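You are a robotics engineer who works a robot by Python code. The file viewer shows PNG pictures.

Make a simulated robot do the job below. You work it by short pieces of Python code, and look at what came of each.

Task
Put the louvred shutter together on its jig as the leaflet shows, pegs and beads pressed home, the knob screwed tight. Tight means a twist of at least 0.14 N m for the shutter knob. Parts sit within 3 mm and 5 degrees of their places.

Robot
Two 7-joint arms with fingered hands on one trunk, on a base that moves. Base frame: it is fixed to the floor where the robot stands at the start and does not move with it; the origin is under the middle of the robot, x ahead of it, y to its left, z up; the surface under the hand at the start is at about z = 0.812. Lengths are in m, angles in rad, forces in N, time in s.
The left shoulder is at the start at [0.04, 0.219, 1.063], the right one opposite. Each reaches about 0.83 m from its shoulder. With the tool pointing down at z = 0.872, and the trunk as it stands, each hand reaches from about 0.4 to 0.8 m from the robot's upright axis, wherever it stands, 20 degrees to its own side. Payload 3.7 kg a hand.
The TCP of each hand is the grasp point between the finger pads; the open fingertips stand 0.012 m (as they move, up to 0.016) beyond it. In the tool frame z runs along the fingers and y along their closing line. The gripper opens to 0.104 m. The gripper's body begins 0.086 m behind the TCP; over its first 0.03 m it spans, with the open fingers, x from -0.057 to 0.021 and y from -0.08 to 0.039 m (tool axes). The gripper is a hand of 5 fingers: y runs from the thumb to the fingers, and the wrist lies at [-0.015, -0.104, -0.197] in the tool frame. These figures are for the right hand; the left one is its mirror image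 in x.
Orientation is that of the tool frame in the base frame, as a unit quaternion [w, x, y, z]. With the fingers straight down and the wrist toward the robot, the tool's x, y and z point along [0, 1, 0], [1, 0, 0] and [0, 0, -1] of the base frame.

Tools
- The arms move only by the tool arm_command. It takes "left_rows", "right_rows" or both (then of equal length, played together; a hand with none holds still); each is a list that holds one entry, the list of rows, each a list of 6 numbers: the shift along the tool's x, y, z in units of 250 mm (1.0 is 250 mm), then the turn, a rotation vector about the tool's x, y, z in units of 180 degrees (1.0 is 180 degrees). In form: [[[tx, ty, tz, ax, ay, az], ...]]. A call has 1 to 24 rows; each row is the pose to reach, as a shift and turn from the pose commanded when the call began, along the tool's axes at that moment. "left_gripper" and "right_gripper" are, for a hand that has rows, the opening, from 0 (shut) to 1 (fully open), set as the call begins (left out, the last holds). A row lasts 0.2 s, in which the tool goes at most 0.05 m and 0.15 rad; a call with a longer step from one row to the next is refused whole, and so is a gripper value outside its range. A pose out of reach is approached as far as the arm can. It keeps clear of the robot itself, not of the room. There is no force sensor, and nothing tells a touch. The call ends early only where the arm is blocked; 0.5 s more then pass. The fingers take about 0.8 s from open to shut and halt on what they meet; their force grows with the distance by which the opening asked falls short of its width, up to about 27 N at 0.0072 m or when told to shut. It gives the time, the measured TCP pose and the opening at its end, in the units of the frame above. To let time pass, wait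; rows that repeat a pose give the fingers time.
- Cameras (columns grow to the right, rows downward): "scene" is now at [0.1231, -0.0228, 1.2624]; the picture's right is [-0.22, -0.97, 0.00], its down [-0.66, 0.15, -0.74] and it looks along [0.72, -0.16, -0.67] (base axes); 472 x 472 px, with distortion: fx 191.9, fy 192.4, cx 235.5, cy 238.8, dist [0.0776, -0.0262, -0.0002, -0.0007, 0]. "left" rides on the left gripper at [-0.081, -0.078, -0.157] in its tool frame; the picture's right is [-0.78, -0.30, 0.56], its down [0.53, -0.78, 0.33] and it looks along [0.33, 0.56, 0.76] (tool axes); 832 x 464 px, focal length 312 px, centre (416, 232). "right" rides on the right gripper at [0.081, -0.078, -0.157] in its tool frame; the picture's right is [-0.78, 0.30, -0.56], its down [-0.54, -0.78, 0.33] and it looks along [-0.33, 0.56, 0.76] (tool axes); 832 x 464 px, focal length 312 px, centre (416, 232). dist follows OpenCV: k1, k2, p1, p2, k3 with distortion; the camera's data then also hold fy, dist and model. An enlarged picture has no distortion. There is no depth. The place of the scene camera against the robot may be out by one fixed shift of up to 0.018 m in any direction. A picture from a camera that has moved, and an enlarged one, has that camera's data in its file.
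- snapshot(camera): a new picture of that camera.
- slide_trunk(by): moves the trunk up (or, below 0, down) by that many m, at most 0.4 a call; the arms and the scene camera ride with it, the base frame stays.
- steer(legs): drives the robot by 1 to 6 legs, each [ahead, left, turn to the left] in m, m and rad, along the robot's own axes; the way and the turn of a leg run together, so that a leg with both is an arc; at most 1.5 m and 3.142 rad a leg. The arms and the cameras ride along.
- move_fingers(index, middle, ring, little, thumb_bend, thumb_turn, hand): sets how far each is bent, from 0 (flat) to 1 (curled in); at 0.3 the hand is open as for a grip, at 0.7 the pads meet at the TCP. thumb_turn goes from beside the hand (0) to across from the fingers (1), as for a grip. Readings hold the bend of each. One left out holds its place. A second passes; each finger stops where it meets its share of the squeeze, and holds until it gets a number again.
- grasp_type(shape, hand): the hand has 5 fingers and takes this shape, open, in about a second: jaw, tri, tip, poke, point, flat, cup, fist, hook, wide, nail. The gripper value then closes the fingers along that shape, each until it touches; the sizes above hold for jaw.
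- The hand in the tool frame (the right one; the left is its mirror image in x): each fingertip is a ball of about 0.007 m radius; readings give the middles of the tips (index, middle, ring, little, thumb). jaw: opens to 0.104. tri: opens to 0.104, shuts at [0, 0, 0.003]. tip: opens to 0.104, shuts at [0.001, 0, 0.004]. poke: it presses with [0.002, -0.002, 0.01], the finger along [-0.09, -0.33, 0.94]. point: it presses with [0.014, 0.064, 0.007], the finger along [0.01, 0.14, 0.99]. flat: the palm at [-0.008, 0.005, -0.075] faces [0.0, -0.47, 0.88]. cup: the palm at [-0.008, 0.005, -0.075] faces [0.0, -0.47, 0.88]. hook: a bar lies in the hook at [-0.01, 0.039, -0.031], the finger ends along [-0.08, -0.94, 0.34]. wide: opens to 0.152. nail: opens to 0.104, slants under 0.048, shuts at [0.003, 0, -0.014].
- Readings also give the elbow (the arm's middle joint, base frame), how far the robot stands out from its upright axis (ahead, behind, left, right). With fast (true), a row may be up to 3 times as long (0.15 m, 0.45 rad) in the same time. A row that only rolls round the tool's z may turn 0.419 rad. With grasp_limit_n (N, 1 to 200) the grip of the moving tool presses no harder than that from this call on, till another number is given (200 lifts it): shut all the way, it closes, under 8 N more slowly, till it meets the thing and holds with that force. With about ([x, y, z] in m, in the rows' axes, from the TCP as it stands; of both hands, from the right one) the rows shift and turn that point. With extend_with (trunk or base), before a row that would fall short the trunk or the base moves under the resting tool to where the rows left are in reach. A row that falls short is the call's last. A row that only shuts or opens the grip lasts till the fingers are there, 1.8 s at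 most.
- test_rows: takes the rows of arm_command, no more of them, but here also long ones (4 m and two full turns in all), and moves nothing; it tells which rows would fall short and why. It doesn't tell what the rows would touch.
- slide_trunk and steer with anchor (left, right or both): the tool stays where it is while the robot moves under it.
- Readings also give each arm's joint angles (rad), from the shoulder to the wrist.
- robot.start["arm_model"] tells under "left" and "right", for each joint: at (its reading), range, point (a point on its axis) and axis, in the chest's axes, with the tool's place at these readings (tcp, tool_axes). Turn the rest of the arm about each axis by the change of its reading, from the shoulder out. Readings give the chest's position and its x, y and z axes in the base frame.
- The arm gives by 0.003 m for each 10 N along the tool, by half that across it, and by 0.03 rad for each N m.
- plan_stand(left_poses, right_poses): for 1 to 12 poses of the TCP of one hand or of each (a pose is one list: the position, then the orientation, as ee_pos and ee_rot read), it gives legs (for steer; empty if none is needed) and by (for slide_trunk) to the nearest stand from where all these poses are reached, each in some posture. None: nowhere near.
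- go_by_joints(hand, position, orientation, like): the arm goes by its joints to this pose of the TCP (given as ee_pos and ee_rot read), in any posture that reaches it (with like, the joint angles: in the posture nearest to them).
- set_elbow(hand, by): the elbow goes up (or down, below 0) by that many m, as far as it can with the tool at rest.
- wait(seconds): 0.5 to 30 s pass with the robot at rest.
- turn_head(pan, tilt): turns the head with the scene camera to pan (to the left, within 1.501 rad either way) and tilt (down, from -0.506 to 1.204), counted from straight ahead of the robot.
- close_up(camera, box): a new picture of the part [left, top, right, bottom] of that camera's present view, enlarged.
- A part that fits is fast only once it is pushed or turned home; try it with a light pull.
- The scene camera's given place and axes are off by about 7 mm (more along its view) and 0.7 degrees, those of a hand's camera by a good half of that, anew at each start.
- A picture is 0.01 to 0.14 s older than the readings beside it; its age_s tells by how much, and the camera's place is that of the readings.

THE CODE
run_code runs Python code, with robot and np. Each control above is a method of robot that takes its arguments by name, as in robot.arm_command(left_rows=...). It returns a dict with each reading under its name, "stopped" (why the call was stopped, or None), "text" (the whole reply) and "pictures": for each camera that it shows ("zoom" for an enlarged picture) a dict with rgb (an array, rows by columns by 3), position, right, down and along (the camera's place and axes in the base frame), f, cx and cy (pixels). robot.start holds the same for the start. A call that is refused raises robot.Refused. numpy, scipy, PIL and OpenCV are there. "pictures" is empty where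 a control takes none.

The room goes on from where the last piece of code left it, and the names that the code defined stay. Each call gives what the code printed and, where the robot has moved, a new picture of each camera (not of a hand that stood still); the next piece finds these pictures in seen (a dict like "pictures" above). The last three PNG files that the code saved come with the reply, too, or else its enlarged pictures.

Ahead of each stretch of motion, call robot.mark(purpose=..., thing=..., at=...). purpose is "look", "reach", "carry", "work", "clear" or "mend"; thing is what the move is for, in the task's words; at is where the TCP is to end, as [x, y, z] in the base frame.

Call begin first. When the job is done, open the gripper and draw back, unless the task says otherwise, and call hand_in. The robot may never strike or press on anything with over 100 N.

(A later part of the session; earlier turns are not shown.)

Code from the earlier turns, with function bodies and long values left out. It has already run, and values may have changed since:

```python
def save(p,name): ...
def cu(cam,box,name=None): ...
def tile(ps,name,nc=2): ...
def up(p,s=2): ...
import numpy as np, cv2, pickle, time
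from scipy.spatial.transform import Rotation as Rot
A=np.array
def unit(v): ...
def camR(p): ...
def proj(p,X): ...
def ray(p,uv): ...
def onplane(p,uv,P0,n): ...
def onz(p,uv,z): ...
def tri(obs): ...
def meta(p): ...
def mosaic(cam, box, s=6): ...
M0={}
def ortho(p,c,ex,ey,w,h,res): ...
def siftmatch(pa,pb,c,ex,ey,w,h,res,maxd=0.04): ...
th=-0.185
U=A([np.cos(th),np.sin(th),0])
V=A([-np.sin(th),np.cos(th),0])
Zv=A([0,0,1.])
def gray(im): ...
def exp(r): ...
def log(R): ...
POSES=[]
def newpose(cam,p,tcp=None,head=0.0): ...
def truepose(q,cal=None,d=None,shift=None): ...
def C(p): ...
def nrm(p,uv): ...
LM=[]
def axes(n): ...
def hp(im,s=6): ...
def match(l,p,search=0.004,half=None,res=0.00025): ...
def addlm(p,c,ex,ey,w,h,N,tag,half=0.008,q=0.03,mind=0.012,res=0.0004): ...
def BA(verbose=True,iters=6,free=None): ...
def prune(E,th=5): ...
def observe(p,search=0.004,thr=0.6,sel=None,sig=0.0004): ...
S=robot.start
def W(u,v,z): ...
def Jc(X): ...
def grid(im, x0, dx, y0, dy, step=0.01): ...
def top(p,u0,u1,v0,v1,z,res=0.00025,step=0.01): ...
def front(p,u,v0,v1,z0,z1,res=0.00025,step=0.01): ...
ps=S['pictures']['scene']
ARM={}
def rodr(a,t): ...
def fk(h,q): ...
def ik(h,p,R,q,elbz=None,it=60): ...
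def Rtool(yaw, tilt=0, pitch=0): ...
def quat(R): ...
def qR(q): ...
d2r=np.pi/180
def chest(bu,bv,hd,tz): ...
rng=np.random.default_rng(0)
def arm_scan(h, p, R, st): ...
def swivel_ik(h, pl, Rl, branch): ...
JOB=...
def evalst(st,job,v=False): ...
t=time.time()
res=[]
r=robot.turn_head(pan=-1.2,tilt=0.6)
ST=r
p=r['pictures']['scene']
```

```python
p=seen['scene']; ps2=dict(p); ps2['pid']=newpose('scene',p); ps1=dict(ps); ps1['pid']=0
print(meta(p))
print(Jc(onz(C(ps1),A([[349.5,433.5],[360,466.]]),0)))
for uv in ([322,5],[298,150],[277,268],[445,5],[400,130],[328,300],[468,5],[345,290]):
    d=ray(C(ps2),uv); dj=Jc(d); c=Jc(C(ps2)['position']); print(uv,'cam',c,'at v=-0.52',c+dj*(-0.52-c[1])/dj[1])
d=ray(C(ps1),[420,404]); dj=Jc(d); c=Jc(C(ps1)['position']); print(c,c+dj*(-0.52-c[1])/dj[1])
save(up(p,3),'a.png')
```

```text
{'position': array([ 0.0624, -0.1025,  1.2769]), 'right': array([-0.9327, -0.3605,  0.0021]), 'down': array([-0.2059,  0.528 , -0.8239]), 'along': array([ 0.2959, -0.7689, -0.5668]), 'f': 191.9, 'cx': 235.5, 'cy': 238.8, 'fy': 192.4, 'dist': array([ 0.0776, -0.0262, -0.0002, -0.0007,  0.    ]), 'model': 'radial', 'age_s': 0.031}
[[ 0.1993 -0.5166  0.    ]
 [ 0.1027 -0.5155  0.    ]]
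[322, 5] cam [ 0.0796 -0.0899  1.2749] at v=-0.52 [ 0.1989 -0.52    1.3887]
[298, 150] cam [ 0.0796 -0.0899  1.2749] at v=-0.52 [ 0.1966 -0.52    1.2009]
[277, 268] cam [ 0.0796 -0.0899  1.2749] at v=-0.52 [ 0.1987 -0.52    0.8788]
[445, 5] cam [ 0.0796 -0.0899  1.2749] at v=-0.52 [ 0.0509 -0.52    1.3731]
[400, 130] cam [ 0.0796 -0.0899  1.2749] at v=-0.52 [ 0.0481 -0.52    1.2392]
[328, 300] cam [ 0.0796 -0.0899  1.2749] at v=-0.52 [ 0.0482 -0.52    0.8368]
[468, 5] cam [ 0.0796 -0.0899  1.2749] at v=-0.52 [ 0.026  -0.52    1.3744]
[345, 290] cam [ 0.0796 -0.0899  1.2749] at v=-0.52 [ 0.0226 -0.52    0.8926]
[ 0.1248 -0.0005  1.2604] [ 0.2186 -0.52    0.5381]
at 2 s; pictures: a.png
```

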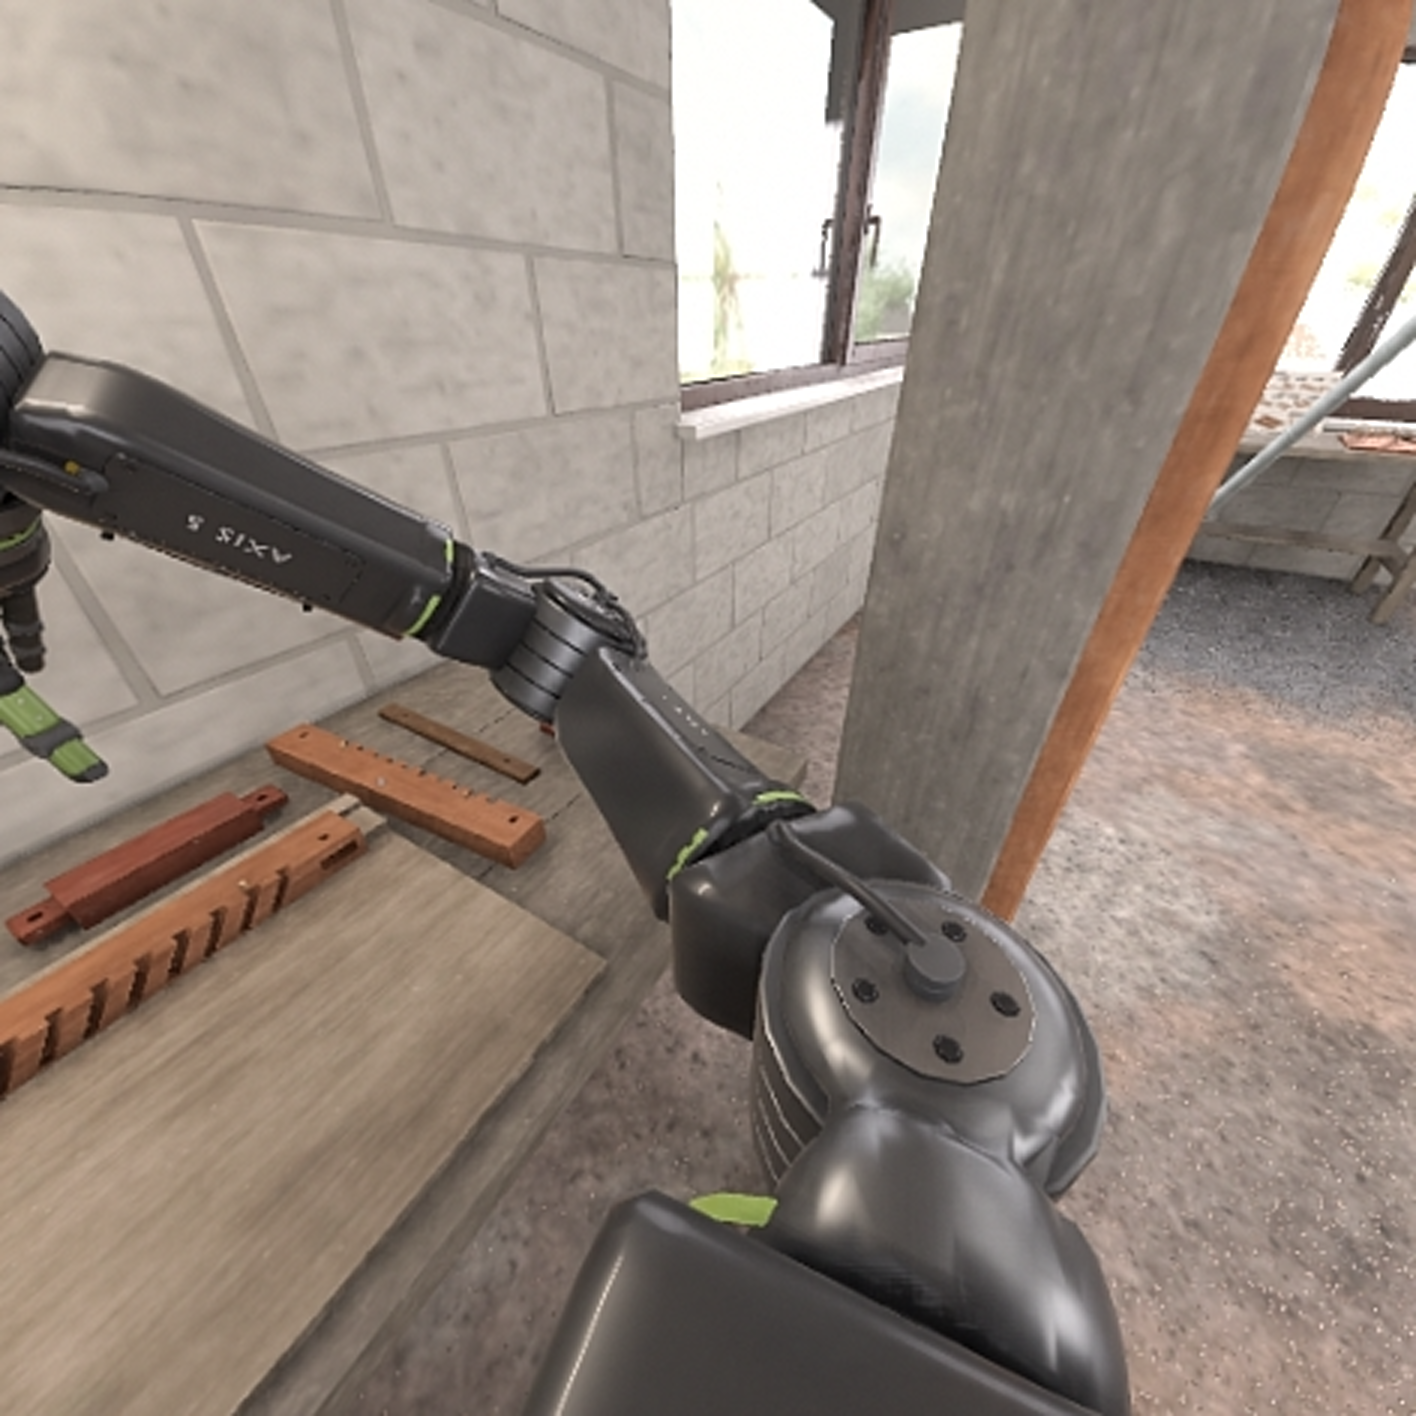

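```python
def swiv(P):
    s,e,w=P[1],P[3],P[5]; a=unit(w-s); d=e-s; d=d-a*(d@a)
    upv=unit(Zv-a*a[2]); out=np.cross(a,upv)*(-1 if s[1]>0 else 1)
    return np.arctan2(d@upv,d@out)   # 0 = out to the side, + = up
def ik7(h,p,R,sw,q,it=30):
    q=A(q,float).copy()
    for _ in range(it):
        t,Rr,P,Ax=fk(h,q); s0=swiv(P)
        e=np.r_[p-t,0.3*log(R@Rr.T),0.1*((sw-s0+np.pi)%(2*np.pi)-np.pi)]
        if np.linalg.norm(e)<1e-4: break
        js=np.zeros(7)
        for i in range(4):
            P2=P.copy();P2[i+1:]+=1e-5*np.cross(Ax[i],P[i+1:]-P[i]);js[i]=(swiv(P2)-s0)/1e-5
        J=np.r_[np.cross(Ax,t-P).T,0.3*Ax.T,0.1*js[None]]
        dq=np.linalg.solve(J.T@J+1e-5*np.eye(7),J.T@e); q+=dq*min(1,0.4/abs(dq).max()); q[3]=max(q[3],0.15)
    return q,np.linalg.norm(e),P
def clear(PJ):
    pts=np.concatenate([np.linspace(PJ[1],PJ[3],12),np.linspace(PJ[3],PJ[5],12)])
    dp=np.hypot(np.maximum(pts[:,0]-0.20,0),np.maximum(pts[:,1]+0.515,0)).min()
    dw=0.665-pts[:,1].max()
    db=np.hypot(np.maximum(0.27-pts[:,0],0),np.maximum(pts[:,2]-0.83,0)).min()
    return dp,dw,db
def scan(h,p,R,st,branch=None,sws=np.arange(30,-91,-15)):
    branch=branch or (1 if h=='right' else -1)
    c,Rc=chest(*st);pl,Rl=Rc.T@(p-c),Rc.T@R;m=ARM[h]
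    q=m['q0'].copy();q[2]=-1.5;q[5]=1.3*branch;q[4]=-1.9 if branch>0 else 1.25;q[6]=-1.3 if branch>0 else 0
    out=[];qs=q.copy()
    for sw in sws:
        q,e,P=ik7(h,pl,Rl,sw*d2r,qs)
        if e>1e-3: out.append((sw,-9,None,None,None));continue
        if np.sign(q[5])!=branch: q[4]+=np.pi;q[6]+=np.pi;q[5]*=-1
        q[[4,6]]=(q[[4,6]]+np.pi)%(2*np.pi)-np.pi; qs=q
        PJ=Jc(c+P@Rc.T);mg=np.minimum(q-m['rng'][:,0],m['rng'][:,1]-q).min()
        out.append((sw,mg,clear(PJ),q.copy(),PJ[3]))
    return out
def okset(o): return [int(a[0]) for a in o if a[1]>0.08 and a[2][0]>0.115 and a[2][1]>0.11 and a[2][2]>0.10]
JOB['knob']=('right',(0.37,-0.47,0.83),-60,0);JOB['knob on']=('right',(0.42,-0.076,0.87),-45,0);JOB['beadnear']=('right',(0.448,-0.076,0.85),0,0)
t=time.time()
for st in [(0.08,-0.06,-0.1,0.05),(0.08,-0.06,-0.1,0.12),(0.1,-0.04,-0.2,0.12),(0.1,0.0,0,0.1),(0.1,-0.08,0,0.12),(0.1,-0.1,-0.1,0.16)]:
    print(st)
    for k,(h,p,y,t_) in JOB.items(): print('  %-11s'%k,okset(scan(h,W(*p),Rtool(y*d2r,t_*d2r),st)))
print(time.time()-t,[swiv(fk(h,ARM[h]['q0'])[2])/d2r for h in ARM])
r=robot.test_rows(right_rows=[[[0,0,0.4,0,0,0.2]]]);print(r)
```

```text
(0.08, -0.06, -0.1, 0.05)
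  railA pick  []
  railA in    [30, 15, 0, -15, -30]
  railB pick  []
  railB in    [30, 15]
  st pick -   [30, 15, 0, -15, -30, -75, -90]
  st up       [30, 15, 0]
  st in 0     [30, 15, 0, -15]
  bead1       [30, 15, 0, -15, -30, -75, -90]
  bead2       [-90]
  beadfar     [30, 15, 0, -15, -30]
  knob        []
  peg4        [0, -15, -30, -45]
  holeFR      [30, 15, 0, -15, -30, -45, -60, -75]
  slat1       [0, -15, -30]
  slat10      []
  slot10up    [0]
  knob on     [30, 15]
  beadnear    [30, 15, 0, -15, -30]
(0.08, -0.06, -0.1, 0.12)
  railA pick  []
  railA in    [30, 15, 0, -15, -30, -45]
  railB pick  []
  railB in    [30, 15]
  st pick -   [30, 15, 0, -15, -30, -75, -90]
  st up       [30, 15, 0, -15, -30, -75, -90]
  st in 0     [30, 15, 0, -15, -90]
  bead1       []
  bead2       [-90]
  beadfar     [30, 15, 0, -15, -30]
  knob        []
  peg4        [15, 0, -15, -30, -45, -60, -75]
  holeFR      [30, 15, 0, -15, -30, -45, -60, -75]
  slat1       [15, 0, -15, -30, -45, -60]
  slat10      []
  slot10up    []
  knob on     [30, 15]
  beadnear    [30, 15, 0, -15, -90]
(0.1, -0.04, -0.2, 0.12)
  railA pick  [30, 15, 0, -15, -30, -45, -60, -75]
  railA in    [30, 15, 0, -15, -30, -45]
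  railB pick  []
  railB in    [30, 15]
  st pick -   [30, 15, 0, -15, -30, -75, -90]
  st up       [30, 15, 0, -15, -30, -75, -90]
  st in 0     [30, 15, 0, -90]
  bead1       []
  bead2       [30, 15, 0, -15, -75, -90]
  beadfar     [30, 15, 0, -15, -30]
  knob        []
  peg4        []
  holeFR      [30, 15, 0, -15, -30, -45, -60, -75]
  slat1       []
  slat10      []
  slot10up    [30, 15, 0, -15, -30, -45]
  knob on     [30, 15]
  beadnear    [30, 15, 0, -15]
(0.1, 0.0, 0, 0.1)
  railA pick  []
  railA in    [30, 15, 0, -15, -30, -45]
  railB pick  []
  railB in    [30, 15]
  st pick -   [30, 15, 0, -15, -30, -75, -90]
  st up       [30, 15, 0, -15, -90]
  st in 0     []
  bead1       [30, 15, 0, -15, -75, -90]
  bead2       [30, 15, 0, -15, -90]
  beadfar     [30, 15, 0, -15, -30]
  knob        []
  peg4        [15, 0, -15, -30, -45, -60]
  holeFR      []
  slat1       [15, 0, -15, -30, -45]
  slat10      []
  slot10up    []
  knob on     [30, 15]
  beadnear    [30, 15, 0, -15]
(0.1, -0.08, 0, 0.12)
  railA pick  []
  railA in    [30, 15, 0, -15, -30, -45]
  railB pick  []
  railB in    [30, 15]
  st pick -   [30, 15, 0, -15, -30, -75, -90]
  st up       [30, 15, 0]
  st in 0     [30, 15, 0, -15, -90]
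  bead1       [30, 15, 0, -15, -75, -90]
  bead2       [-90]
  beadfar     [30, 15, 0, -15, -30]
  knob        []
  peg4        [30, 15, 0, -15, -30, -45, -60, -75, -90]
  holeFR      [30, 15, 0, -15, -30, -45, -60, -75]
  slat1       [15, 0, -15, -30, -45]
  slat10      []
  slot10up    []
  knob on     [30, 15]
  beadnear    [30, 15, 0, -15]
(0.1, -0.1, -0.1, 0.16)
  railA pick  [30, 15, 0, -15, -30, -45, -60, -75]
  railA in    [30, 15, 0, -15, -30, -45, -60, -75]
  railB pick  [-90]
  railB in    [30, 15, 0]
  st pick -   [30, 15, 0, -15, -30, -75, -90]
  st up       [30, 15, 0, -15, -30, -75, -90]
  st in 0     [30, 15, 0, -75, -90]
  bead1       [30, 15]
  bead2       [-75, -90]
  beadfar     [30, 15, 0, -15]
  knob        [-90]
  peg4        [30, 15, 0, -15, -30, -45, -60, -75, -90]
  holeFR      [30, 15, 0, -15, -30, -45, -60, -75, -90]
  slat1       [30, 15, 0, -15, -30, -45]
  slat10      []
  slot10up    [30, 15, 0, -15, -30, -45, -60]
  knob on     [15]
  beadnear    [30, 15, 0, -15, -90]
11.19631028175354 [np.float64(-38.02323679072663), np.float64(-29.788158255649606)]
{'stopped': None, 'text': 'every row is in reach\nright fingertips at the last pose, as now bent (base frame): [[0.593, -0.25, 0.96], [0.584, -0.264, 0.959], [0.574, -0.278, 0.963], [0.564, -0.289, 0.982], [0.495, -0.186, 0.961]]', 'every row is in reach': '', 'right fingertips at the last pose, as now bent (base frame)': [[0.593, -0.25, 0.96], [0.584, -0.264, 0.959], [0.574, -0.278, 0.963], [0.564, -0.289, 0.982], [0.495, -0.186, 0.961]], 'pictures': {}}
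at 2 s; pictures: scene
```

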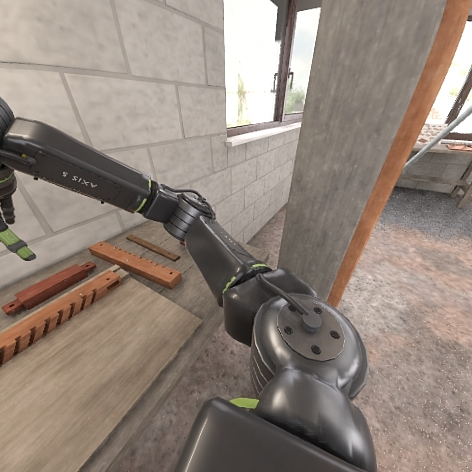

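```python
pl1=dict(S['pictures']['left']);pl1['pid']=M0['left']['pid']
print(Jc(tri([(C(ps1),[22,110]),(C(pl1),[206,88])])[0]),Jc(tri([(C(ps1),[65,177]),(C(pl1),[320,158])])[0]))
print(Jc(onz(C(pl1),A([[205,90],[187,162],[165,253.]]),1.11)))
for h in ARM:
    t,R,P,Ax=fk(h,np.zeros(7)); print(h,t,'\n',R,'\n',np.c_[P,Ax])
```

```text
[0.8779 0.6247 1.1382] [0.8908 0.6297 0.9184]
[[0.9926 0.7219 1.11  ]
 [0.8085 0.7143 1.11  ]
 [0.6442 0.7051 1.11  ]]
left [ 0.004   0.2043 -0.8298] 
 [[ 0.      0.7999 -0.6002]
 [ 1.      0.0001  0.0002]
 [ 0.0002 -0.6002 -0.7999]] 
 [[ 0.0376  0.1505  0.0007  0.     -1.     -0.0001]
 [ 0.0376  0.2191  0.0007  1.     -0.      0.0023]
 [ 0.0378  0.2191 -0.0944 -0.0023 -0.0001  1.    ]
 [ 0.0583  0.2191 -0.3164  0.     -1.     -0.0002]
 [ 0.0385  0.2192 -0.4102 -0.0021 -0.0002  1.    ]
 [ 0.0388  0.2192 -0.6093 -0.     -1.     -0.0002]
 [ 0.0389  0.2191 -0.6643 -0.002  -0.0003  1.    ]]
right [ 0.0043 -0.2041 -0.8298] 
 [[-0.      0.8001 -0.5999]
 [ 1.      0.     -0.0001]
 [-0.0001 -0.5999 -0.8001]] 
 [[ 0.0376 -0.1507  0.0007  0.     -1.     -0.0001]
 [ 0.0376 -0.2192  0.0007 -1.      0.     -0.0022]
 [ 0.0378 -0.2192 -0.0945  0.0023  0.0001 -1.    ]
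 [ 0.0583 -0.2192 -0.3165 -0.     -1.     -0.    ]
 [ 0.0386 -0.2191 -0.4103  0.0023 -0.     -1.    ]
 [ 0.039  -0.2191 -0.6094 -0.     -1.     -0.    ]
 [ 0.0391 -0.2191 -0.6643  0.0023 -0.     -1.    ]]
at 2 s; pictures: none, as the robot has not moved
```

```python
lib3=r'''
E0=A([0.0205,0,-0.3171]);F0=A([-0.0195,0,-0.2929])
def wrapv(a,c=0): return (a-c+np.pi)%(2*np.pi)-np.pi+c
SW=np.arange(-120,91,7.5)
def aik(h,p,R,branch,sws=SW):
    s=1 if h=='left' else -1
    Sh=A([0.0376,s*0.2191,0.0007]); R0=A([[0,.8,-.6],[1,0,0],[0,-.6,-.8]])
    Rh=R@R0.T; w=p-Rh@A([-0.0348,-s*0.015,-0.2205]); d=np.linalg.norm(w-Sh)
    le,lf=np.linalg.norm(E0),np.linalg.norm(F0); cc=(d*d-le*le-lf*lf)/(2*le*lf)
    if abs(cc)>1: return None
    q4=np.arccos(cc)+np.arctan2(E0[0],-E0[2])+np.arctan2(-F0[0],-F0[2])
    R4=exp([0,-q4,0]); wl=unit(E0+R4@F0); el=unit(E0-wl*(E0@wl)); Bl=np.stack([wl,el,np.cross(wl,el)],1)
    a=unit(w-Sh); upv=unit(Zv-a*a[2]); out=np.cross(a,upv)*(-s)
    sw=np.asarray(sws)*np.pi/180; e=np.cos(sw)[:,None]*out+np.sin(sw)[:,None]*upv
    B=np.stack([np.tile(a,(len(sw),1)),e,np.cross(a,e)],2); Ru=B@Bl.T
    eu=Rot.from_matrix(Ru).as_euler('YXZ'); rg=ARM[h]['rng']
    qa=np.c_[wrapv(-eu[:,0],0.9),s*eu[:,1],s*eu[:,2]]; qb=np.c_[wrapv(qa[:,0]+np.pi,0.9),wrapv(np.pi-qa[:,1],1.1),wrapv(qa[:,2]+np.pi)]
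    mgf=lambda q,r:np.minimum(q-r[:,0],r[:,1]-q).min(1)
    qu=np.where((mgf(qa,rg[:3])>=mgf(qb,rg[:3]))[:,None],qa,qb)
    ew=Rot.from_matrix(np.transpose(Ru@R4,(0,2,1))@Rh).as_euler('ZYZ')
    qw=np.c_[s*ew[:,0],-ew[:,1],s*ew[:,2]]
    if branch>0: qw=np.c_[wrapv(qw[:,0]+np.pi),-qw[:,1],wrapv(qw[:,2]+np.pi)]
    Q=np.c_[qu,np.full(len(sw),q4),qw]
    return Q,mgf(Q,rg),Sh,Sh+Ru@E0,w
def scan(h,p,R,st,branch=None,sws=SW):
    branch=branch or (1 if h=='right' else -1)
    c,Rc=chest(*st) if len(st)==4 else st; o=aik(h,Rc.T@(p-c),Rc.T@R,branch,sws)
    if o is None: return None
    Q,mg,Sh,El,w=o; Sh,El,w=Jc(c+Rc@Sh),Jc(c+El@Rc.T),Jc(c+Rc@w); k=np.linspace(0,1,10)[None,:,None]
    pts=np.concatenate([Sh+(El[:,None]-Sh)*k,El[:,None]+(w-El[:,None])*k],1)
    dp=np.hypot(np.maximum(pts[...,0]-0.20,0),np.maximum(pts[...,1]+0.515,0)).min(1)
    dw=0.667-El[:,1]
    db=np.hypot(np.maximum(0.27-pts[...,0],0),np.maximum(pts[...,2]-0.83,0)).min(1)
    return dict(sw=np.asarray(sws),Q=Q,mg=mg,dp=dp,dw=dw,db=db,el=El,w=w,ok=(mg>0.08)&(dp>0.11)&(dw>0.12)&(db>0.10)&(Q[:,3]>0.4))
def rngs(o):
    if o is None: return 'far'
    s='';k=o['ok'];i=0
    while i<len(k):
        if k[i]:
            j=i
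            while j+1<len(k) and k[j+1]: j+=1
            s+='[%d..%d]'%(o['sw'][i],o['sw'][j]);i=j
        i+=1
    return s or '-'
'''
open('lib3.py','w').write(lib3);exec(lib3)
for h in ARM:
    t,R,P,_=fk(h,ARM[h]['q0']); print(aik(h,t,R,1 if h=='right' else -1,[swiv(P)/d2r])[0],ARM[h]['q0'])
import itertools
STS=list(itertools.product((0.03,0.07,0.11),np.arange(-0.15,0.151,0.05),(-0.45,-0.3,-0.15,0,0.15,0.3),(0,0.08,0.16)))
def search(job,n=8):
    res=[]
    for st in STS:
        os_=[scan(h,W(*p),Rtool(y*d2r,t_*d2r),st) for (h,p,y,t_) in job]
        if any(o is None for o in os_): continue
        sc=[(o['ok']&(o['sw']>-75)&(o['sw']<60)).sum() for o in os_]
        res.append((min(sc)+0.01*sum(sc),np.round(st,2),[rngs(o) for o in os_]))
    res.sort(key=lambda r:-r[0])
    for r in res[:n]:print(r[1],r[2])
print('railB -85');search([('right',(0.511,-0.547,0.82),-85,0),('right',(0.49,-0.246,0.832),-90,0)])
print('railB +95');search([('right',(0.511,-0.547,0.82),95,0),('right',(0.49,-0.246,0.832),90,0)])
print('railB left');search([('left',(0.511,-0.547,0.82),-85,0),('left',(0.49,-0.246,0.832),-90,0)])
print('knob');search([('right',(0.37,-0.47,0.83),-90,0)])
print('knob-150');search([('right',(0.37,-0.47,0.83),-150,0)])
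print('knob 150');search([('right',(0.37,-0.47,0.83),150,0)])
```

```text
[[ 1.5758  0.6964 -0.7461  1.6027  1.0729 -1.9199  0.6133]] [ 1.575   0.6952 -0.747   1.6031  1.0722 -1.919   0.6147]
[[ 1.5738  0.7029 -0.8901  1.6493 -2.0413  1.8099 -2.42  ]] [ 1.5731  0.7011 -0.891   1.6495 -2.0426  1.8094 -2.4183]
railB -85
[ 0.03  0.05 -0.3   0.16] ['[-120..-82][-22..52]', '[-97..-75][-30..45]']
[ 0.03  0.   -0.45  0.16] ['[-120..-75][-22..45]', '[-82..-75][-30..45]']
[ 0.03  0.1  -0.15  0.16] ['[-120..-82][-22..52]', '[-112..-75][-22..45]']
[ 0.07  0.1  -0.3   0.16] ['[-120..-82][-22..52]', '[-105..-75][-22..45]']
[ 0.07  0.05 -0.45  0.16] ['[-120..-82][-22..45]', '[-97..-75][-22..45]']
[ 0.11  0.1  -0.45  0.16] ['[-120..-82][-22..45]', '[-105..-75][-22..45]']
[0.03 0.15 0.   0.16] ['[-120..-82][-30..52]', '[-120..-75][-22..37]']
[ 0.03  0.05 -0.45  0.08] ['[-120..-82][-30..45]', '[-7..52]']
railB +95
[0.11 0.   0.3  0.16] ['[-45..67]', '[-60..-45][22..90]']
[0.11 0.   0.15 0.16] ['[-60..60]', '[-67..-45][30..30]']
[0.11 0.   0.3  0.08] ['[30..90]', '[30..82]']
[0.07 0.   0.15 0.08] ['[-30..52]', '[37..67]']
[0.07 0.   0.3  0.08] ['[-30..-15][0..45]', '[37..82]']
[0.11 0.05 0.3  0.  ] ['[7..90]', '[37..90]']
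[0.07 0.   0.3  0.  ] ['[37..90]', '[45..67]']
[0.11 0.   0.3  0.  ] ['[45..90]', '[45..67]']
railB left
[ 0.11 -0.15 -0.45  0.16] ['[-60..37]', '[-60..37]']
[ 0.07 -0.15 -0.45  0.08] ['[-67..52]', '[-37..37]']
[ 0.11 -0.15 -0.45  0.08] ['[-67..52]', '[-37..37]']
[ 0.07 -0.15 -0.45  0.  ] ['[-67..52]', '[-22..37]']
[ 0.03 -0.15 -0.45  0.  ] ['[-60..45]', '[-22..37]']
[ 0.11 -0.15 -0.45  0.  ] ['[-52..60]', '[-22..37]']
[ 0.07 -0.15 -0.45  0.16] ['[-37..15]', '[-112..-112][-67..37]']
[ 0.11 -0.15 -0.3   0.08] ['-', '[-37..45]']
knob
[0.11 0.15 0.3  0.  ] ['[-45..90]']
[ 0.03  0.15 -0.15  0.  ] ['[-37..67]']
[0.03 0.15 0.   0.  ] ['[-37..75]']
[0.03 0.15 0.15 0.  ] ['[-37..90]']
[0.03 0.15 0.3  0.  ] ['[-37..90]']
[ 0.07  0.15 -0.3   0.  ] ['[-37..60]']
[0.07 0.15 0.15 0.  ] ['[-37..90]']
[0.07 0.15 0.3  0.  ] ['[-37..90]']
knob-150
[ 0.03  0.1  -0.45  0.16] ['[-120..-82][-37..45]']
[ 0.03  0.15 -0.3   0.16] ['[-120..-82][-30..52]']
[ 0.03  0.15 -0.45  0.08] ['[-120..-82][-30..45]']
[ 0.03  0.15 -0.15  0.16] ['[-120..-82][-30..45]']
[ 0.07  0.15 -0.45  0.16] ['[-120..-82][-30..45]']
[ 0.07  0.15 -0.3   0.16] ['[-120..-82][-30..45]']
[ 0.11  0.15 -0.45  0.16] ['[-120..-82][-30..45]']
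[ 0.03  0.1  -0.3   0.16] ['[-120..-97][-22..45]']
knob 150
[0.03 0.15 0.3  0.16] ['[-7..75]']
[0.07 0.15 0.   0.16] ['[-7..60]']
[0.03 0.1  0.   0.16] ['[0..52]']
[0.03 0.1  0.15 0.16] ['[0..52]']
[ 0.07  0.1  -0.15  0.16] ['[0..52]']
[0.07 0.15 0.15 0.16] ['[0..60]']
[0.07 0.15 0.3  0.16] ['[0..60]']
[ 0.11  0.15 -0.15  0.16] ['[0..52]']
at 2 s; pictures: none, as the robot has not moved
```

```python
STS=list(itertools.product((0.05,0.08,0.11),np.arange(-0.12,0.05,0.03),(-0.3,-0.22,-0.15,-0.07,0),(0.04,0.08,0.12,0.16)))
names=['railA pick','railA in','st pick -','st up','st in 0','peg4','holeFR','slat1','slat10','slot10up']
print(names);search([JOB[k] for k in names],10)
names=['bead1','bead2','beadfar','beadnear','knob on']
STS=list(itertools.product((0.05,0.08,0.11),np.arange(-0.12,0.15,0.03),(-0.3,-0.15,0,0.15,0.3),(0.04,0.1,0.16)))
print(names);search([JOB[k] for k in names],6)
print('with knob');search([JOB[k] for k in names]+[('right',(0.37,-0.47,0.83),-90,0)],6)
STS=list(itertools.product((0.0,0.03,0.06,0.09),np.arange(0.04,0.15,0.03),(-0.3,-0.22,-0.15,-0.07,0),(0.08,0.12,0.16)))
print('railB');search([('right',(0.511,-0.547,0.82),-85,0),('right',(0.511,-0.547,0.9),-85,0),('right',(0.49,-0.246,0.832),-90,0),('right',(0.49,-0.246,0.9),-90,0),('right',(0.534,-0.246,0.832),-90,0)],10)
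```

```text
['railA pick', 'railA in', 'st pick -', 'st up', 'st in 0', 'peg4', 'holeFR', 'slat1', 'slat10', 'slot10up']
[ 0.11 -0.03 -0.22  0.08] ['[-90..45]', '[-37..22][37..45]', '[-105..-75][-30..45]', '[-105..-82][-22..52]', '[-105..-90][-22..52]', '[-45..52][67..90]', '[-82..52]', '[-45..45][67..75]', '[-30..45]', '[-45..37]']
[ 0.11  0.   -0.3   0.08] ['[-90..45]', '[-37..22][37..45][60..60]', '[-105..-75][-30..45]', '[-97..-75][-30..52]', '[-97..-97][-22..60]', '[-45..60][75..90]', '[-82..52]', '[-37..45][67..67]', '[-30..45]', '[-45..37]']
[ 0.08 -0.03 -0.3   0.08] ['[-105..45]', '[-37..22][37..37]', '[-97..-75][-30..45]', '[-90..-75][-30..52]', '[-97..-97][-22..60]', '[-52..90]', '[-90..52]', '[-45..45][67..75]', '[-30..45]', '[-60..52]']
[ 0.08 -0.09 -0.15  0.08] ['[-90..45]', '[-45..30]', '[-97..-75][-30..45]', '[-97..-82][-22..52]', '[-105..-90][-22..45]', '[-120..-120][-60..52][67..90]', '[-90..52]', '[-45..45][75..75]', '[-22..45]', '[-60..52]']
[ 0.08 -0.06 -0.22  0.08] ['[-97..45]', '[-37..30]', '[-97..-75][-30..45]', '[-97..-75][-30..52]', '[-105..-90][-22..52]', '[-52..52][67..90]', '[-90..52]', '[-45..45][75..82]', '[-22..45]', '[-60..52]']
[ 0.11 -0.03 -0.3   0.08] ['[-97..45]', '[-37..45][60..60]', '[-97..-75][-30..45]', '[-97..-75][-30..52]', '[-105..-90][-22..52]', '[-45..90]', '[-75..52]', '[-45..45][67..67]', '[-22..45]', '[-52..60]']
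[ 0.08 -0.09 -0.22  0.08] ['[-105..45]', '[-37..22][37..37]', '[-90..-75][-30..45]', '[-90..-75][-30..52]', '[-105..-82][-22..45]', '[-120..-120][-60..52][67..90]', '[-75..52]', '[-45..45][75..82]', '[-22..45]', '[-52..60]']
[ 0.08 -0.06 -0.3   0.08] ['[-105..45]', '[-37..37][67..67]', '[-82..-75][-30..45]', '[-82..-75][-30..52]', '[-105..-90][-22..45]', '[-52..52][67..90]', '[-75..52]', '[-45..45][75..75]', '[-22..45]', '[-52..60]']
[ 0.08 -0.03 -0.3   0.04] ['[-97..52]', '[-30..37]', '[-97..-75][-30..52]', '[-90..-75][-30..52]', '[-97..-97][-30..60]', '[-37..52][67..90]', '[-67..52]', '[-30..45][67..75]', '[-22..45]', '[-52..60]']
[ 0.08 -0.06 -0.22  0.04] ['[-97..52]', '[-30..37]', '[-97..-75][-30..52]', '[-97..-75][-30..52]', '[-97..-97][-22..60]', '[-45..52][67..90]', '[-60..52]', '[-37..45][75..75]', '[-22..45]', '[-45..60]']
['bead1', 'bead2', 'beadfar', 'beadnear', 'knob on']
[ 0.11  0.03 -0.15  0.04] ['[-120..-75][-30..45]', '[-120..-82][-30..45]', '[-37..52]', '[-30..60]', '[15..75]']
[ 0.11  0.   -0.15  0.04] ['[-120..-75][-30..45]', '[-120..-82][-30..45]', '[-37..52]', '[-22..67]', '[15..67]']
[ 0.11  0.   -0.15  0.1 ] ['[-120..-75][-22..45]', '[-120..-82][-30..52]', '[-37..52]', '[-97..-97][-22..52]', '[15..60]']
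[0.08 0.   0.   0.04] ['[-120..-75][-30..45]', '[-120..-82][-30..45]', '[-37..45]', '[-22..52]', '[15..75]']
[0.08 0.   0.   0.1 ] ['[-120..-75][-22..52]', '[-120..-82][-30..52]', '[-37..45]', '[-97..-97][-22..45]', '[15..67]']
[0.08 0.03 0.   0.04] ['[-120..-75][-30..45]', '[-120..-82][-30..45]', '[-37..45]', '[-30..45]', '[15..75]']
with knob
[ 0.08 -0.09  0.3   0.16] ['[-120..-75][-22..45]', '[-120..-82][30..45]', '[-105..-97][-22..37]', '[-112..-90][-7..37]', '[7..52]', '[-97..-67][52..60]']
[ 0.11 -0.09  0.3   0.16] ['[-120..-75][-22..45]', '[-120..-82][22..37]', '[-15..37]', '[-120..-90][-7..37]', '[7..52]', '[-90..-67][52..60]']
[ 0.08 -0.06  0.15  0.16] ['[-120..-75][-22..52]', '[-120..-82][22..52]', '[-105..-105][-22..45]', '[-112..-82][-7..37]', '[7..52]', '[-105..-67]']
[ 0.11 -0.06  0.15  0.16] ['[-120..-75][-22..45]', '[-120..-82][22..45]', '[-105..-105][-22..45]', '[-120..-82][-7..37]', '[-112..-112][7..52]', '[-97..-67]']
[ 0.05 -0.09  0.3   0.16] ['[-120..-75][-22..52]', '[-120..-82][37..45]', '[-105..-97][-22..45]', '[-112..-82][-7..37]', '[7..52]', '[-105..-67][60..67]']
[ 0.11 -0.06  0.    0.16] ['[-120..-75][-22..45]', '[-120..-82][30..45]', '[-22..45]', '[-112..-82][-7..45]', '[7..45]', '[-105..-67]']
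railB
[ 0.    0.04 -0.3   0.12] ['[-120..-82][-30..52]', '[-120..-82][-30..45]', '[-97..-82][-22..45]', '[0..52]', '[-90..-75][-30..45]']
[ 0.    0.07 -0.15  0.16] ['[-120..-82][-22..52]', '[-120..-82][-30..45]', '[-112..-75][-30..45]', '[-105..-97][-7..45]', '[-112..-75][-30..45]']
[ 0.03  0.07 -0.3   0.16] ['[-120..-82][-22..52]', '[-120..-82][-30..45]', '[-105..-75][-30..45]', '[-97..-97][-7..45]', '[-97..-75][-30..45]']
[ 0.03  0.1  -0.22  0.16] ['[-120..-82][-22..52]', '[-120..-82][-30..45]', '[-105..-75][-22..45]', '[-105..-97][-7..45]', '[-112..-75][-22..45]']
[ 0.03  0.1  -0.15  0.16] ['[-120..-82][-22..52]', '[-120..-82][-30..45]', '[-112..-75][-22..45]', '[-105..-97][-7..45]', '[-112..-75][-22..45]']
[ 0.06  0.1  -0.3   0.16] ['[-120..-82][-22..52]', '[-120..-82][-30..45]', '[-105..-75][-22..45]', '[-105..-97][-7..45]', '[-105..-75][-22..45]']
[ 0.09  0.13 -0.3   0.16] ['[-120..-82][-22..52]', '[-120..-90][-30..45]', '[-105..-75][-22..45]', '[-105..-97][-7..45]', '[-105..-75][-22..45]']
[ 0.03  0.07 -0.3   0.12] ['[-120..-82][-22..45]', '[-120..-82][-30..45]', '[-97..-90][-15..45]', '[0..52]', '[-97..-75][-30..45]']
[ 0.    0.04 -0.3   0.08] ['[-120..-82][-30..45]', '[-120..-82][-30..45]', '[-7..52]', '[7..52]', '[-90..-75][-30..52]']
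[ 0.    0.07 -0.22  0.12] ['[-120..-82][-30..52]', '[-120..-82][-30..45]', '[-105..-82][-15..45]', '[-105..-105][0..45]', '[-105..-75][-30..45]']
at 2 s; pictures: none, as the robot has not moved
```

```python
CMD={};OFF={}
def pose(h): return A(ST[h+'_ee_pos'],float),qR(ST[h+'_ee_rot'])
def resync(hs=('left','right')):
    for h in hs: CMD[h]=pose(h); OFF[h]=(np.zeros(3),np.eye(3))
def upd(r):
    global ST
    if 'left_ee_pos' in r: ST=r
    if r.get('stopped'): print('STOPPED:',r['stopped'])
    return r
def ypr(R):
    # bench yaw, tilt, pitch (deg) of a tool frame
    return Rot.from_matrix(Rtool(0).T@R).as_euler('ZXY',degrees=True)*[-1,1,1]
def curchest(): return A(ST['chest position']),A(ST['chest axes']).T
def status(hs=('left','right')):
    x,y,hd=ST['robot x, y, heading']; print('t',ST['clock'],'base',Jc([x,y,0])[:2],round(hd-th,4),'chest z',ST['chest position'][2])
    c,Rc=curchest()
    for h in hs:
        p,R=pose(h);q=A(ST[h+'_joint angles']);P=fk(h,q)[2];PJ=Jc(c+P@Rc.T)
        print(h,Jc(p),np.round(ypr(R),2),'w',ST[h+'_grip_width'],'q',q,'sw %.0f'%(swiv(P)/d2r),'elb',np.round(PJ[3],3),'clr',np.round(clear(PJ),3))
def legto(bu,bv,hd):
    x,y,h0=ST['robot x, y, heading']; d=exp([0,0,-h0])@(W(bu,bv,0)-A([x,y,0])); t=th+hd-h0
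    k=1 if abs(t)<1e-6 else (t/2)/np.sin(t/2); d=k*exp([0,0,-t/2])@d
    return [float(d[0]),float(d[1]),float(t)]
robot.mark(purpose='reach',thing='right rail',at=list(W(0.511,-0.547,0.82)))
upd(robot.turn_head(pan=-0.1,tilt=0.85))
upd(robot.slide_trunk(by=0.12))
leg=legto(0.03,0.10,-0.15);print(leg)
r=upd(robot.steer(legs=[leg]));print(r['text']);resync();status()
```

```text
[0.034684761855541896, 0.10029625624208643, -0.33499999999999996]
clock: 7.4
left_ee_pos: [0.6401, 0.1473, 1.2155]
left_ee_rot: [-0.002, 0.818, 0.575, -0.001]
left_grip_width: 0.1036
left_shape: jaw
left_bend: [0.3, 0.3, 0.3, 0.3, 0.3, 0.97]
left_fingertips: [[-0.0062, 0.0579, 0.0035], [0.0107, 0.0589, 0.0038], [0.0284, 0.0597, 0.0003], [0.0431, 0.0566, -0.0193], [-0.0005, -0.0593, 0.0024]]
left_joint angles: [1.587, 0.698, -0.756, 1.6, 1.08, -1.918, 0.618]
left_elbow: [0.4647, 0.3816, 1.201]
right_ee_pos: [0.4895, -0.2993, 1.1812]
right_ee_rot: [-0.001, 0.818, 0.575, -0.001]
right_grip_width: 0.1037
right_shape: jaw
right_bend: [0.3, 0.3, 0.3, 0.3, 0.3, 0.97]
right_fingertips: [[0.0059, 0.0578, 0.0033], [-0.0112, 0.0592, 0.0044], [-0.0286, 0.0583, 0.0], [-0.0425, 0.0571, -0.0191], [-0.0001, -0.0593, 0.0016]]
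right_joint angles: [1.585, 0.702, -0.899, 1.646, -2.035, 1.81, -2.417]
right_elbow: [0.1873, -0.3934, 1.1975]
trunk travel left (down, up): [-0.418, 0.054]
robot x, y, heading: [0.0503, 0.0904, -0.343]
stands out: [0.621, 0.331, 0.493, 0.491]
chest position: [0.0542, 0.0915, 1.1802]
chest axes: [[0.9408, -0.339, -0.0031], [0.339, 0.9408, -0.0006], [0.0031, -0.0005, 1.0]]
head pan, tilt: [-0.099, 0.852]
t 7.4 base [0.0328 0.0981] -0.158 chest z 1.1802
left [0.6021 0.2625 1.2155] [-9.19  0.25  0.04] w 0.1036 q [ 1.587  0.698 -0.756  1.6    1.08  -1.918  0.618] sw -38 elb [0.388 0.461 1.199] clr [0.825 0.204 0.361]
right [ 0.5362 -0.2042  1.1812] [-9.19  0.16 -0.03] w 0.1037 q [ 1.585  0.702 -0.899  1.646 -2.035  1.81  -2.417] sw -29 elb [ 0.256 -0.353  1.197] clr [0.171 0.787 0.367]
at 7 s; pictures: scene, right, left
```

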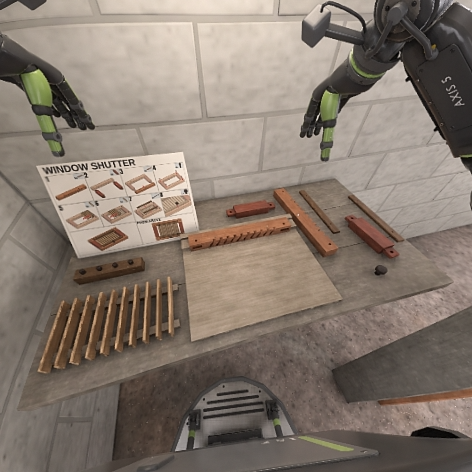

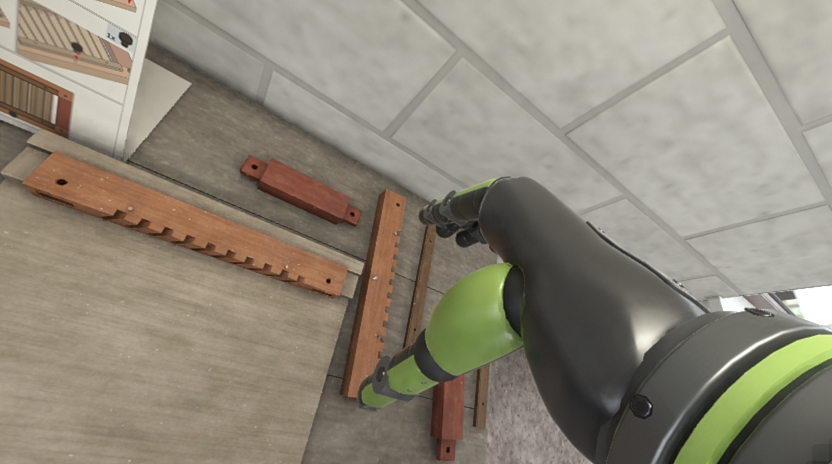

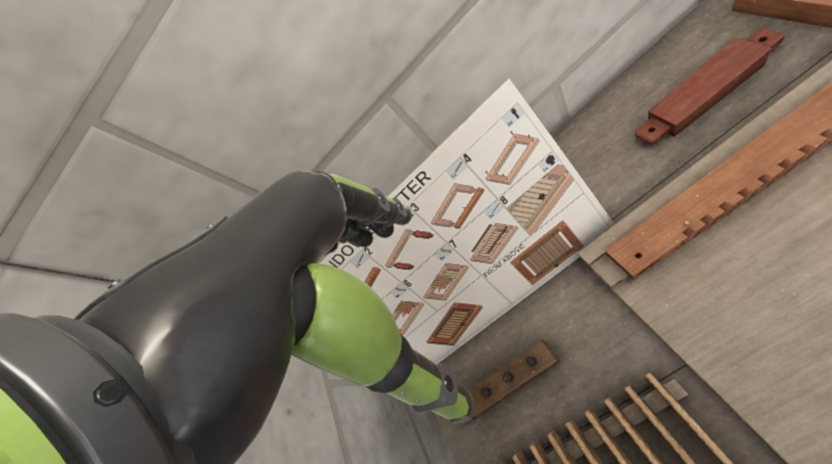

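```python
def reg(p,cam):
    p['cam']=cam; p['pid']=newpose(cam,p,None if cam=='scene' else ST[cam+'_ee_pos'],ST['robot x, y, heading'][2]); return p
def shot(cam,box=None,s=4):
    if box is None: box=[0,0,472,472] if cam=='scene' else [0,0,832,464]
    return reg(mosaic(cam,box,s),cam)
def snap(cam):
    return reg(dict(robot.snapshot(camera=cam)['pictures'][cam]),cam)
def boxof(cam,X,m=6):
    p=snap(cam); uv=proj(C(p),np.atleast_2d(X)); H,Wd=p['rgb'].shape[:2]
    return [max(0,uv[:,0].min()-m),max(0,uv[:,1].min()-m),min(Wd,uv[:,0].max()+m),min(H,uv[:,1].max()+m)]
def corners(u0,u1,v0,v1,z0,z1): return A([W(u,v,z) for u in(u0,u1) for v in(v0,v1) for z in(z0,z1)])
def shotJ(cam,u0,u1,v0,v1,z0,z1,s=6):
    b=boxof(cam,corners(u0,u1,v0,v1,z0,z1),2); Wd,H=(472,472) if cam=='scene' else (832,464)
    tw,th_=Wd/s,H/s
    if b[2]-b[0]<tw: c=np.clip((b[0]+b[2])/2,tw/2+1,Wd-tw/2-1); b[0],b[2]=c-tw/2,c+tw/2
    if b[3]-b[1]<th_: c=np.clip((b[1]+b[3])/2,th_/2+1,H-th_/2-1); b[1],b[3]=c-th_/2,c+th_/2
    return shot(cam,b,s)
t=time.time()
M1={'scene':shot('scene',[20,150,440,390],6),'right':shot('right',[0,0,520,464],4),'left':shot('left',[380,0,832,464],4)}
print(time.time()-t)
```

```text
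64.6095359325409
at 7 s; pictures: 169_zoom.png, 170_zoom.png, 171_zoom.png
```

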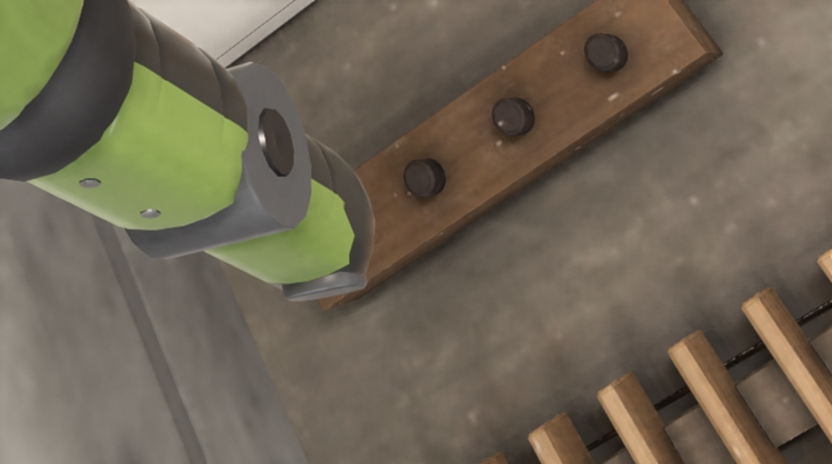

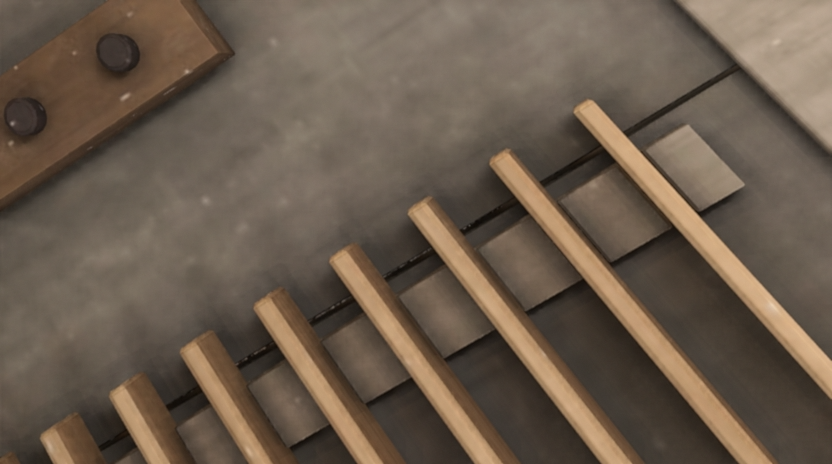

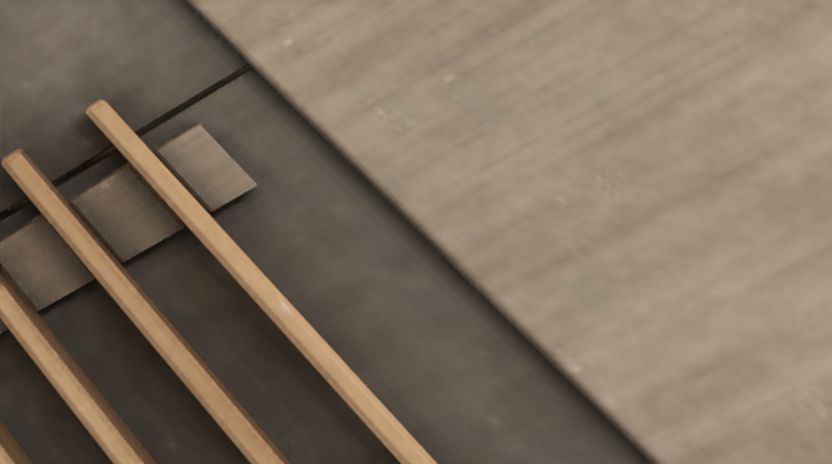

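```python
addlm(M1['scene'],W(0.36,-0.38,0.800),-V,-U,0.09,0.13,15,'ztab',half=0.012)
addlm(M1['scene'],W(0.40,-0.62,0.800),-V,-U,0.06,0.12,8,'ztab',half=0.012)
addlm(M1['scene'],W(0.80,-0.56,0.800),-V,-U,0.12,0.1,12,'ztab',half=0.012)
addlm(M1['right'],W(0.47,-0.08,0.812),-V,-U,0.40,0.2,40,'zjig',half=0.010)
addlm(M1['right'],W(0.638,-0.08,0.846),-V,-U,0.37,0.025,20,'zstile',half=0.007)
for c in M1: print(c,observe(M1[c],0.008,0.6))
for c in M0: print(c,observe(M0[c],0.008,0.6,sel=[l for l in LM if l['ref']['pid']>2]))
E=BA();prune(E);E=BA()
for i,q in enumerate(POSES): print(i,q['cam'],q['d']*1000)
tile([top(M1[c],0.36,0.66,-0.70,-0.42,0.834,0.0003,0.01) for c in('scene','right')],'a.png',2)
tile([top(M1[c],0.58,0.68,-0.31,0.16,0.846,0.0003) for c in('scene','right','left')],'b.png',1)
```

```text
scene (262, array([-1.8639,  0.0725,  0.    ]))
right (119, array([0.9471, 1.4648, 0.    ]))
left (142, array([-0.869,  0.746,  0.   ]))
scene (80, array([-0.809 , -1.3372,  0.    ]))
right (41, array([-0.9334, -1.494 ,  0.    ]))
left (7, array([-0.5523, -1.5663,  0.    ]))
obs 1112 median err/sig 0.18 bad 23
scene [ 2.6337 -4.8179  3.7563  8.189  -3.6823 -0.1659] sd [4.6 4.  4.5 0.7 2.8 2.8]
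left [ 1.4782 -1.8474  7.0327  1.2488  2.0301  0.17  ] sd [1.6 1.5 1.1 2.3 1.5 3. ]
right [  0.496   -1.3684  -1.6018  -4.5389   0.4703 -11.9128] sd [1.4 1.2 1.1 2.3 1.5 3. ]
shift [-1.3422  4.1656 -4.4423] {'zjig': (np.float64(0.8121), np.float64(0.7)), 'zstile': (np.float64(0.846), np.float64(0.7)), 'ztab': (np.float64(0.8001), np.float64(0.7))}
obs 1093 median err/sig 0.17 bad 4
scene [ 2.616  -4.828   3.7507  8.1305 -3.6841 -0.1371] sd [4.6 4.  4.5 0.7 2.8 2.8]
left [ 1.4383 -1.8672  7.0261  1.2032  2.0198  0.2196] sd [1.6 1.5 1.1 2.3 1.5 3. ]
right [  0.5041  -1.3964  -1.6098  -4.5756   0.42   -11.896 ] sd [1.4 1.2 1.1 2.3 1.5 3. ]
shift [-1.3379  4.1751 -4.4091] {'zjig': (np.float64(0.8121), np.float64(0.7)), 'zstile': (np.float64(0.846), np.float64(0.7)), 'ztab': (np.float64(0.8001), np.float64(0.7))}
0 scene [-0.209  -0.4415 -0.3348 -0.0583 -0.0562  0.1484]
1 right [ 0.5019  0.6739  0.1033 -0.9165 -0.036   0.7448]
2 left [-0.3258 -0.0842  0.1593 -0.6384  0.0547  0.2946]
3 scene [0. 0. 0. 0. 0. 0.]
4 scene [ 0.3457  0.354   0.3261  0.0486  0.0098 -0.1399]
5 right [-0.6946 -0.4565 -0.082   0.8092 -0.1465 -0.6665]
6 left [ 0.3818 -0.0456 -0.2154  0.5803 -0.2513 -0.3001]
at 7 s; pictures: a.png, b.png
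```

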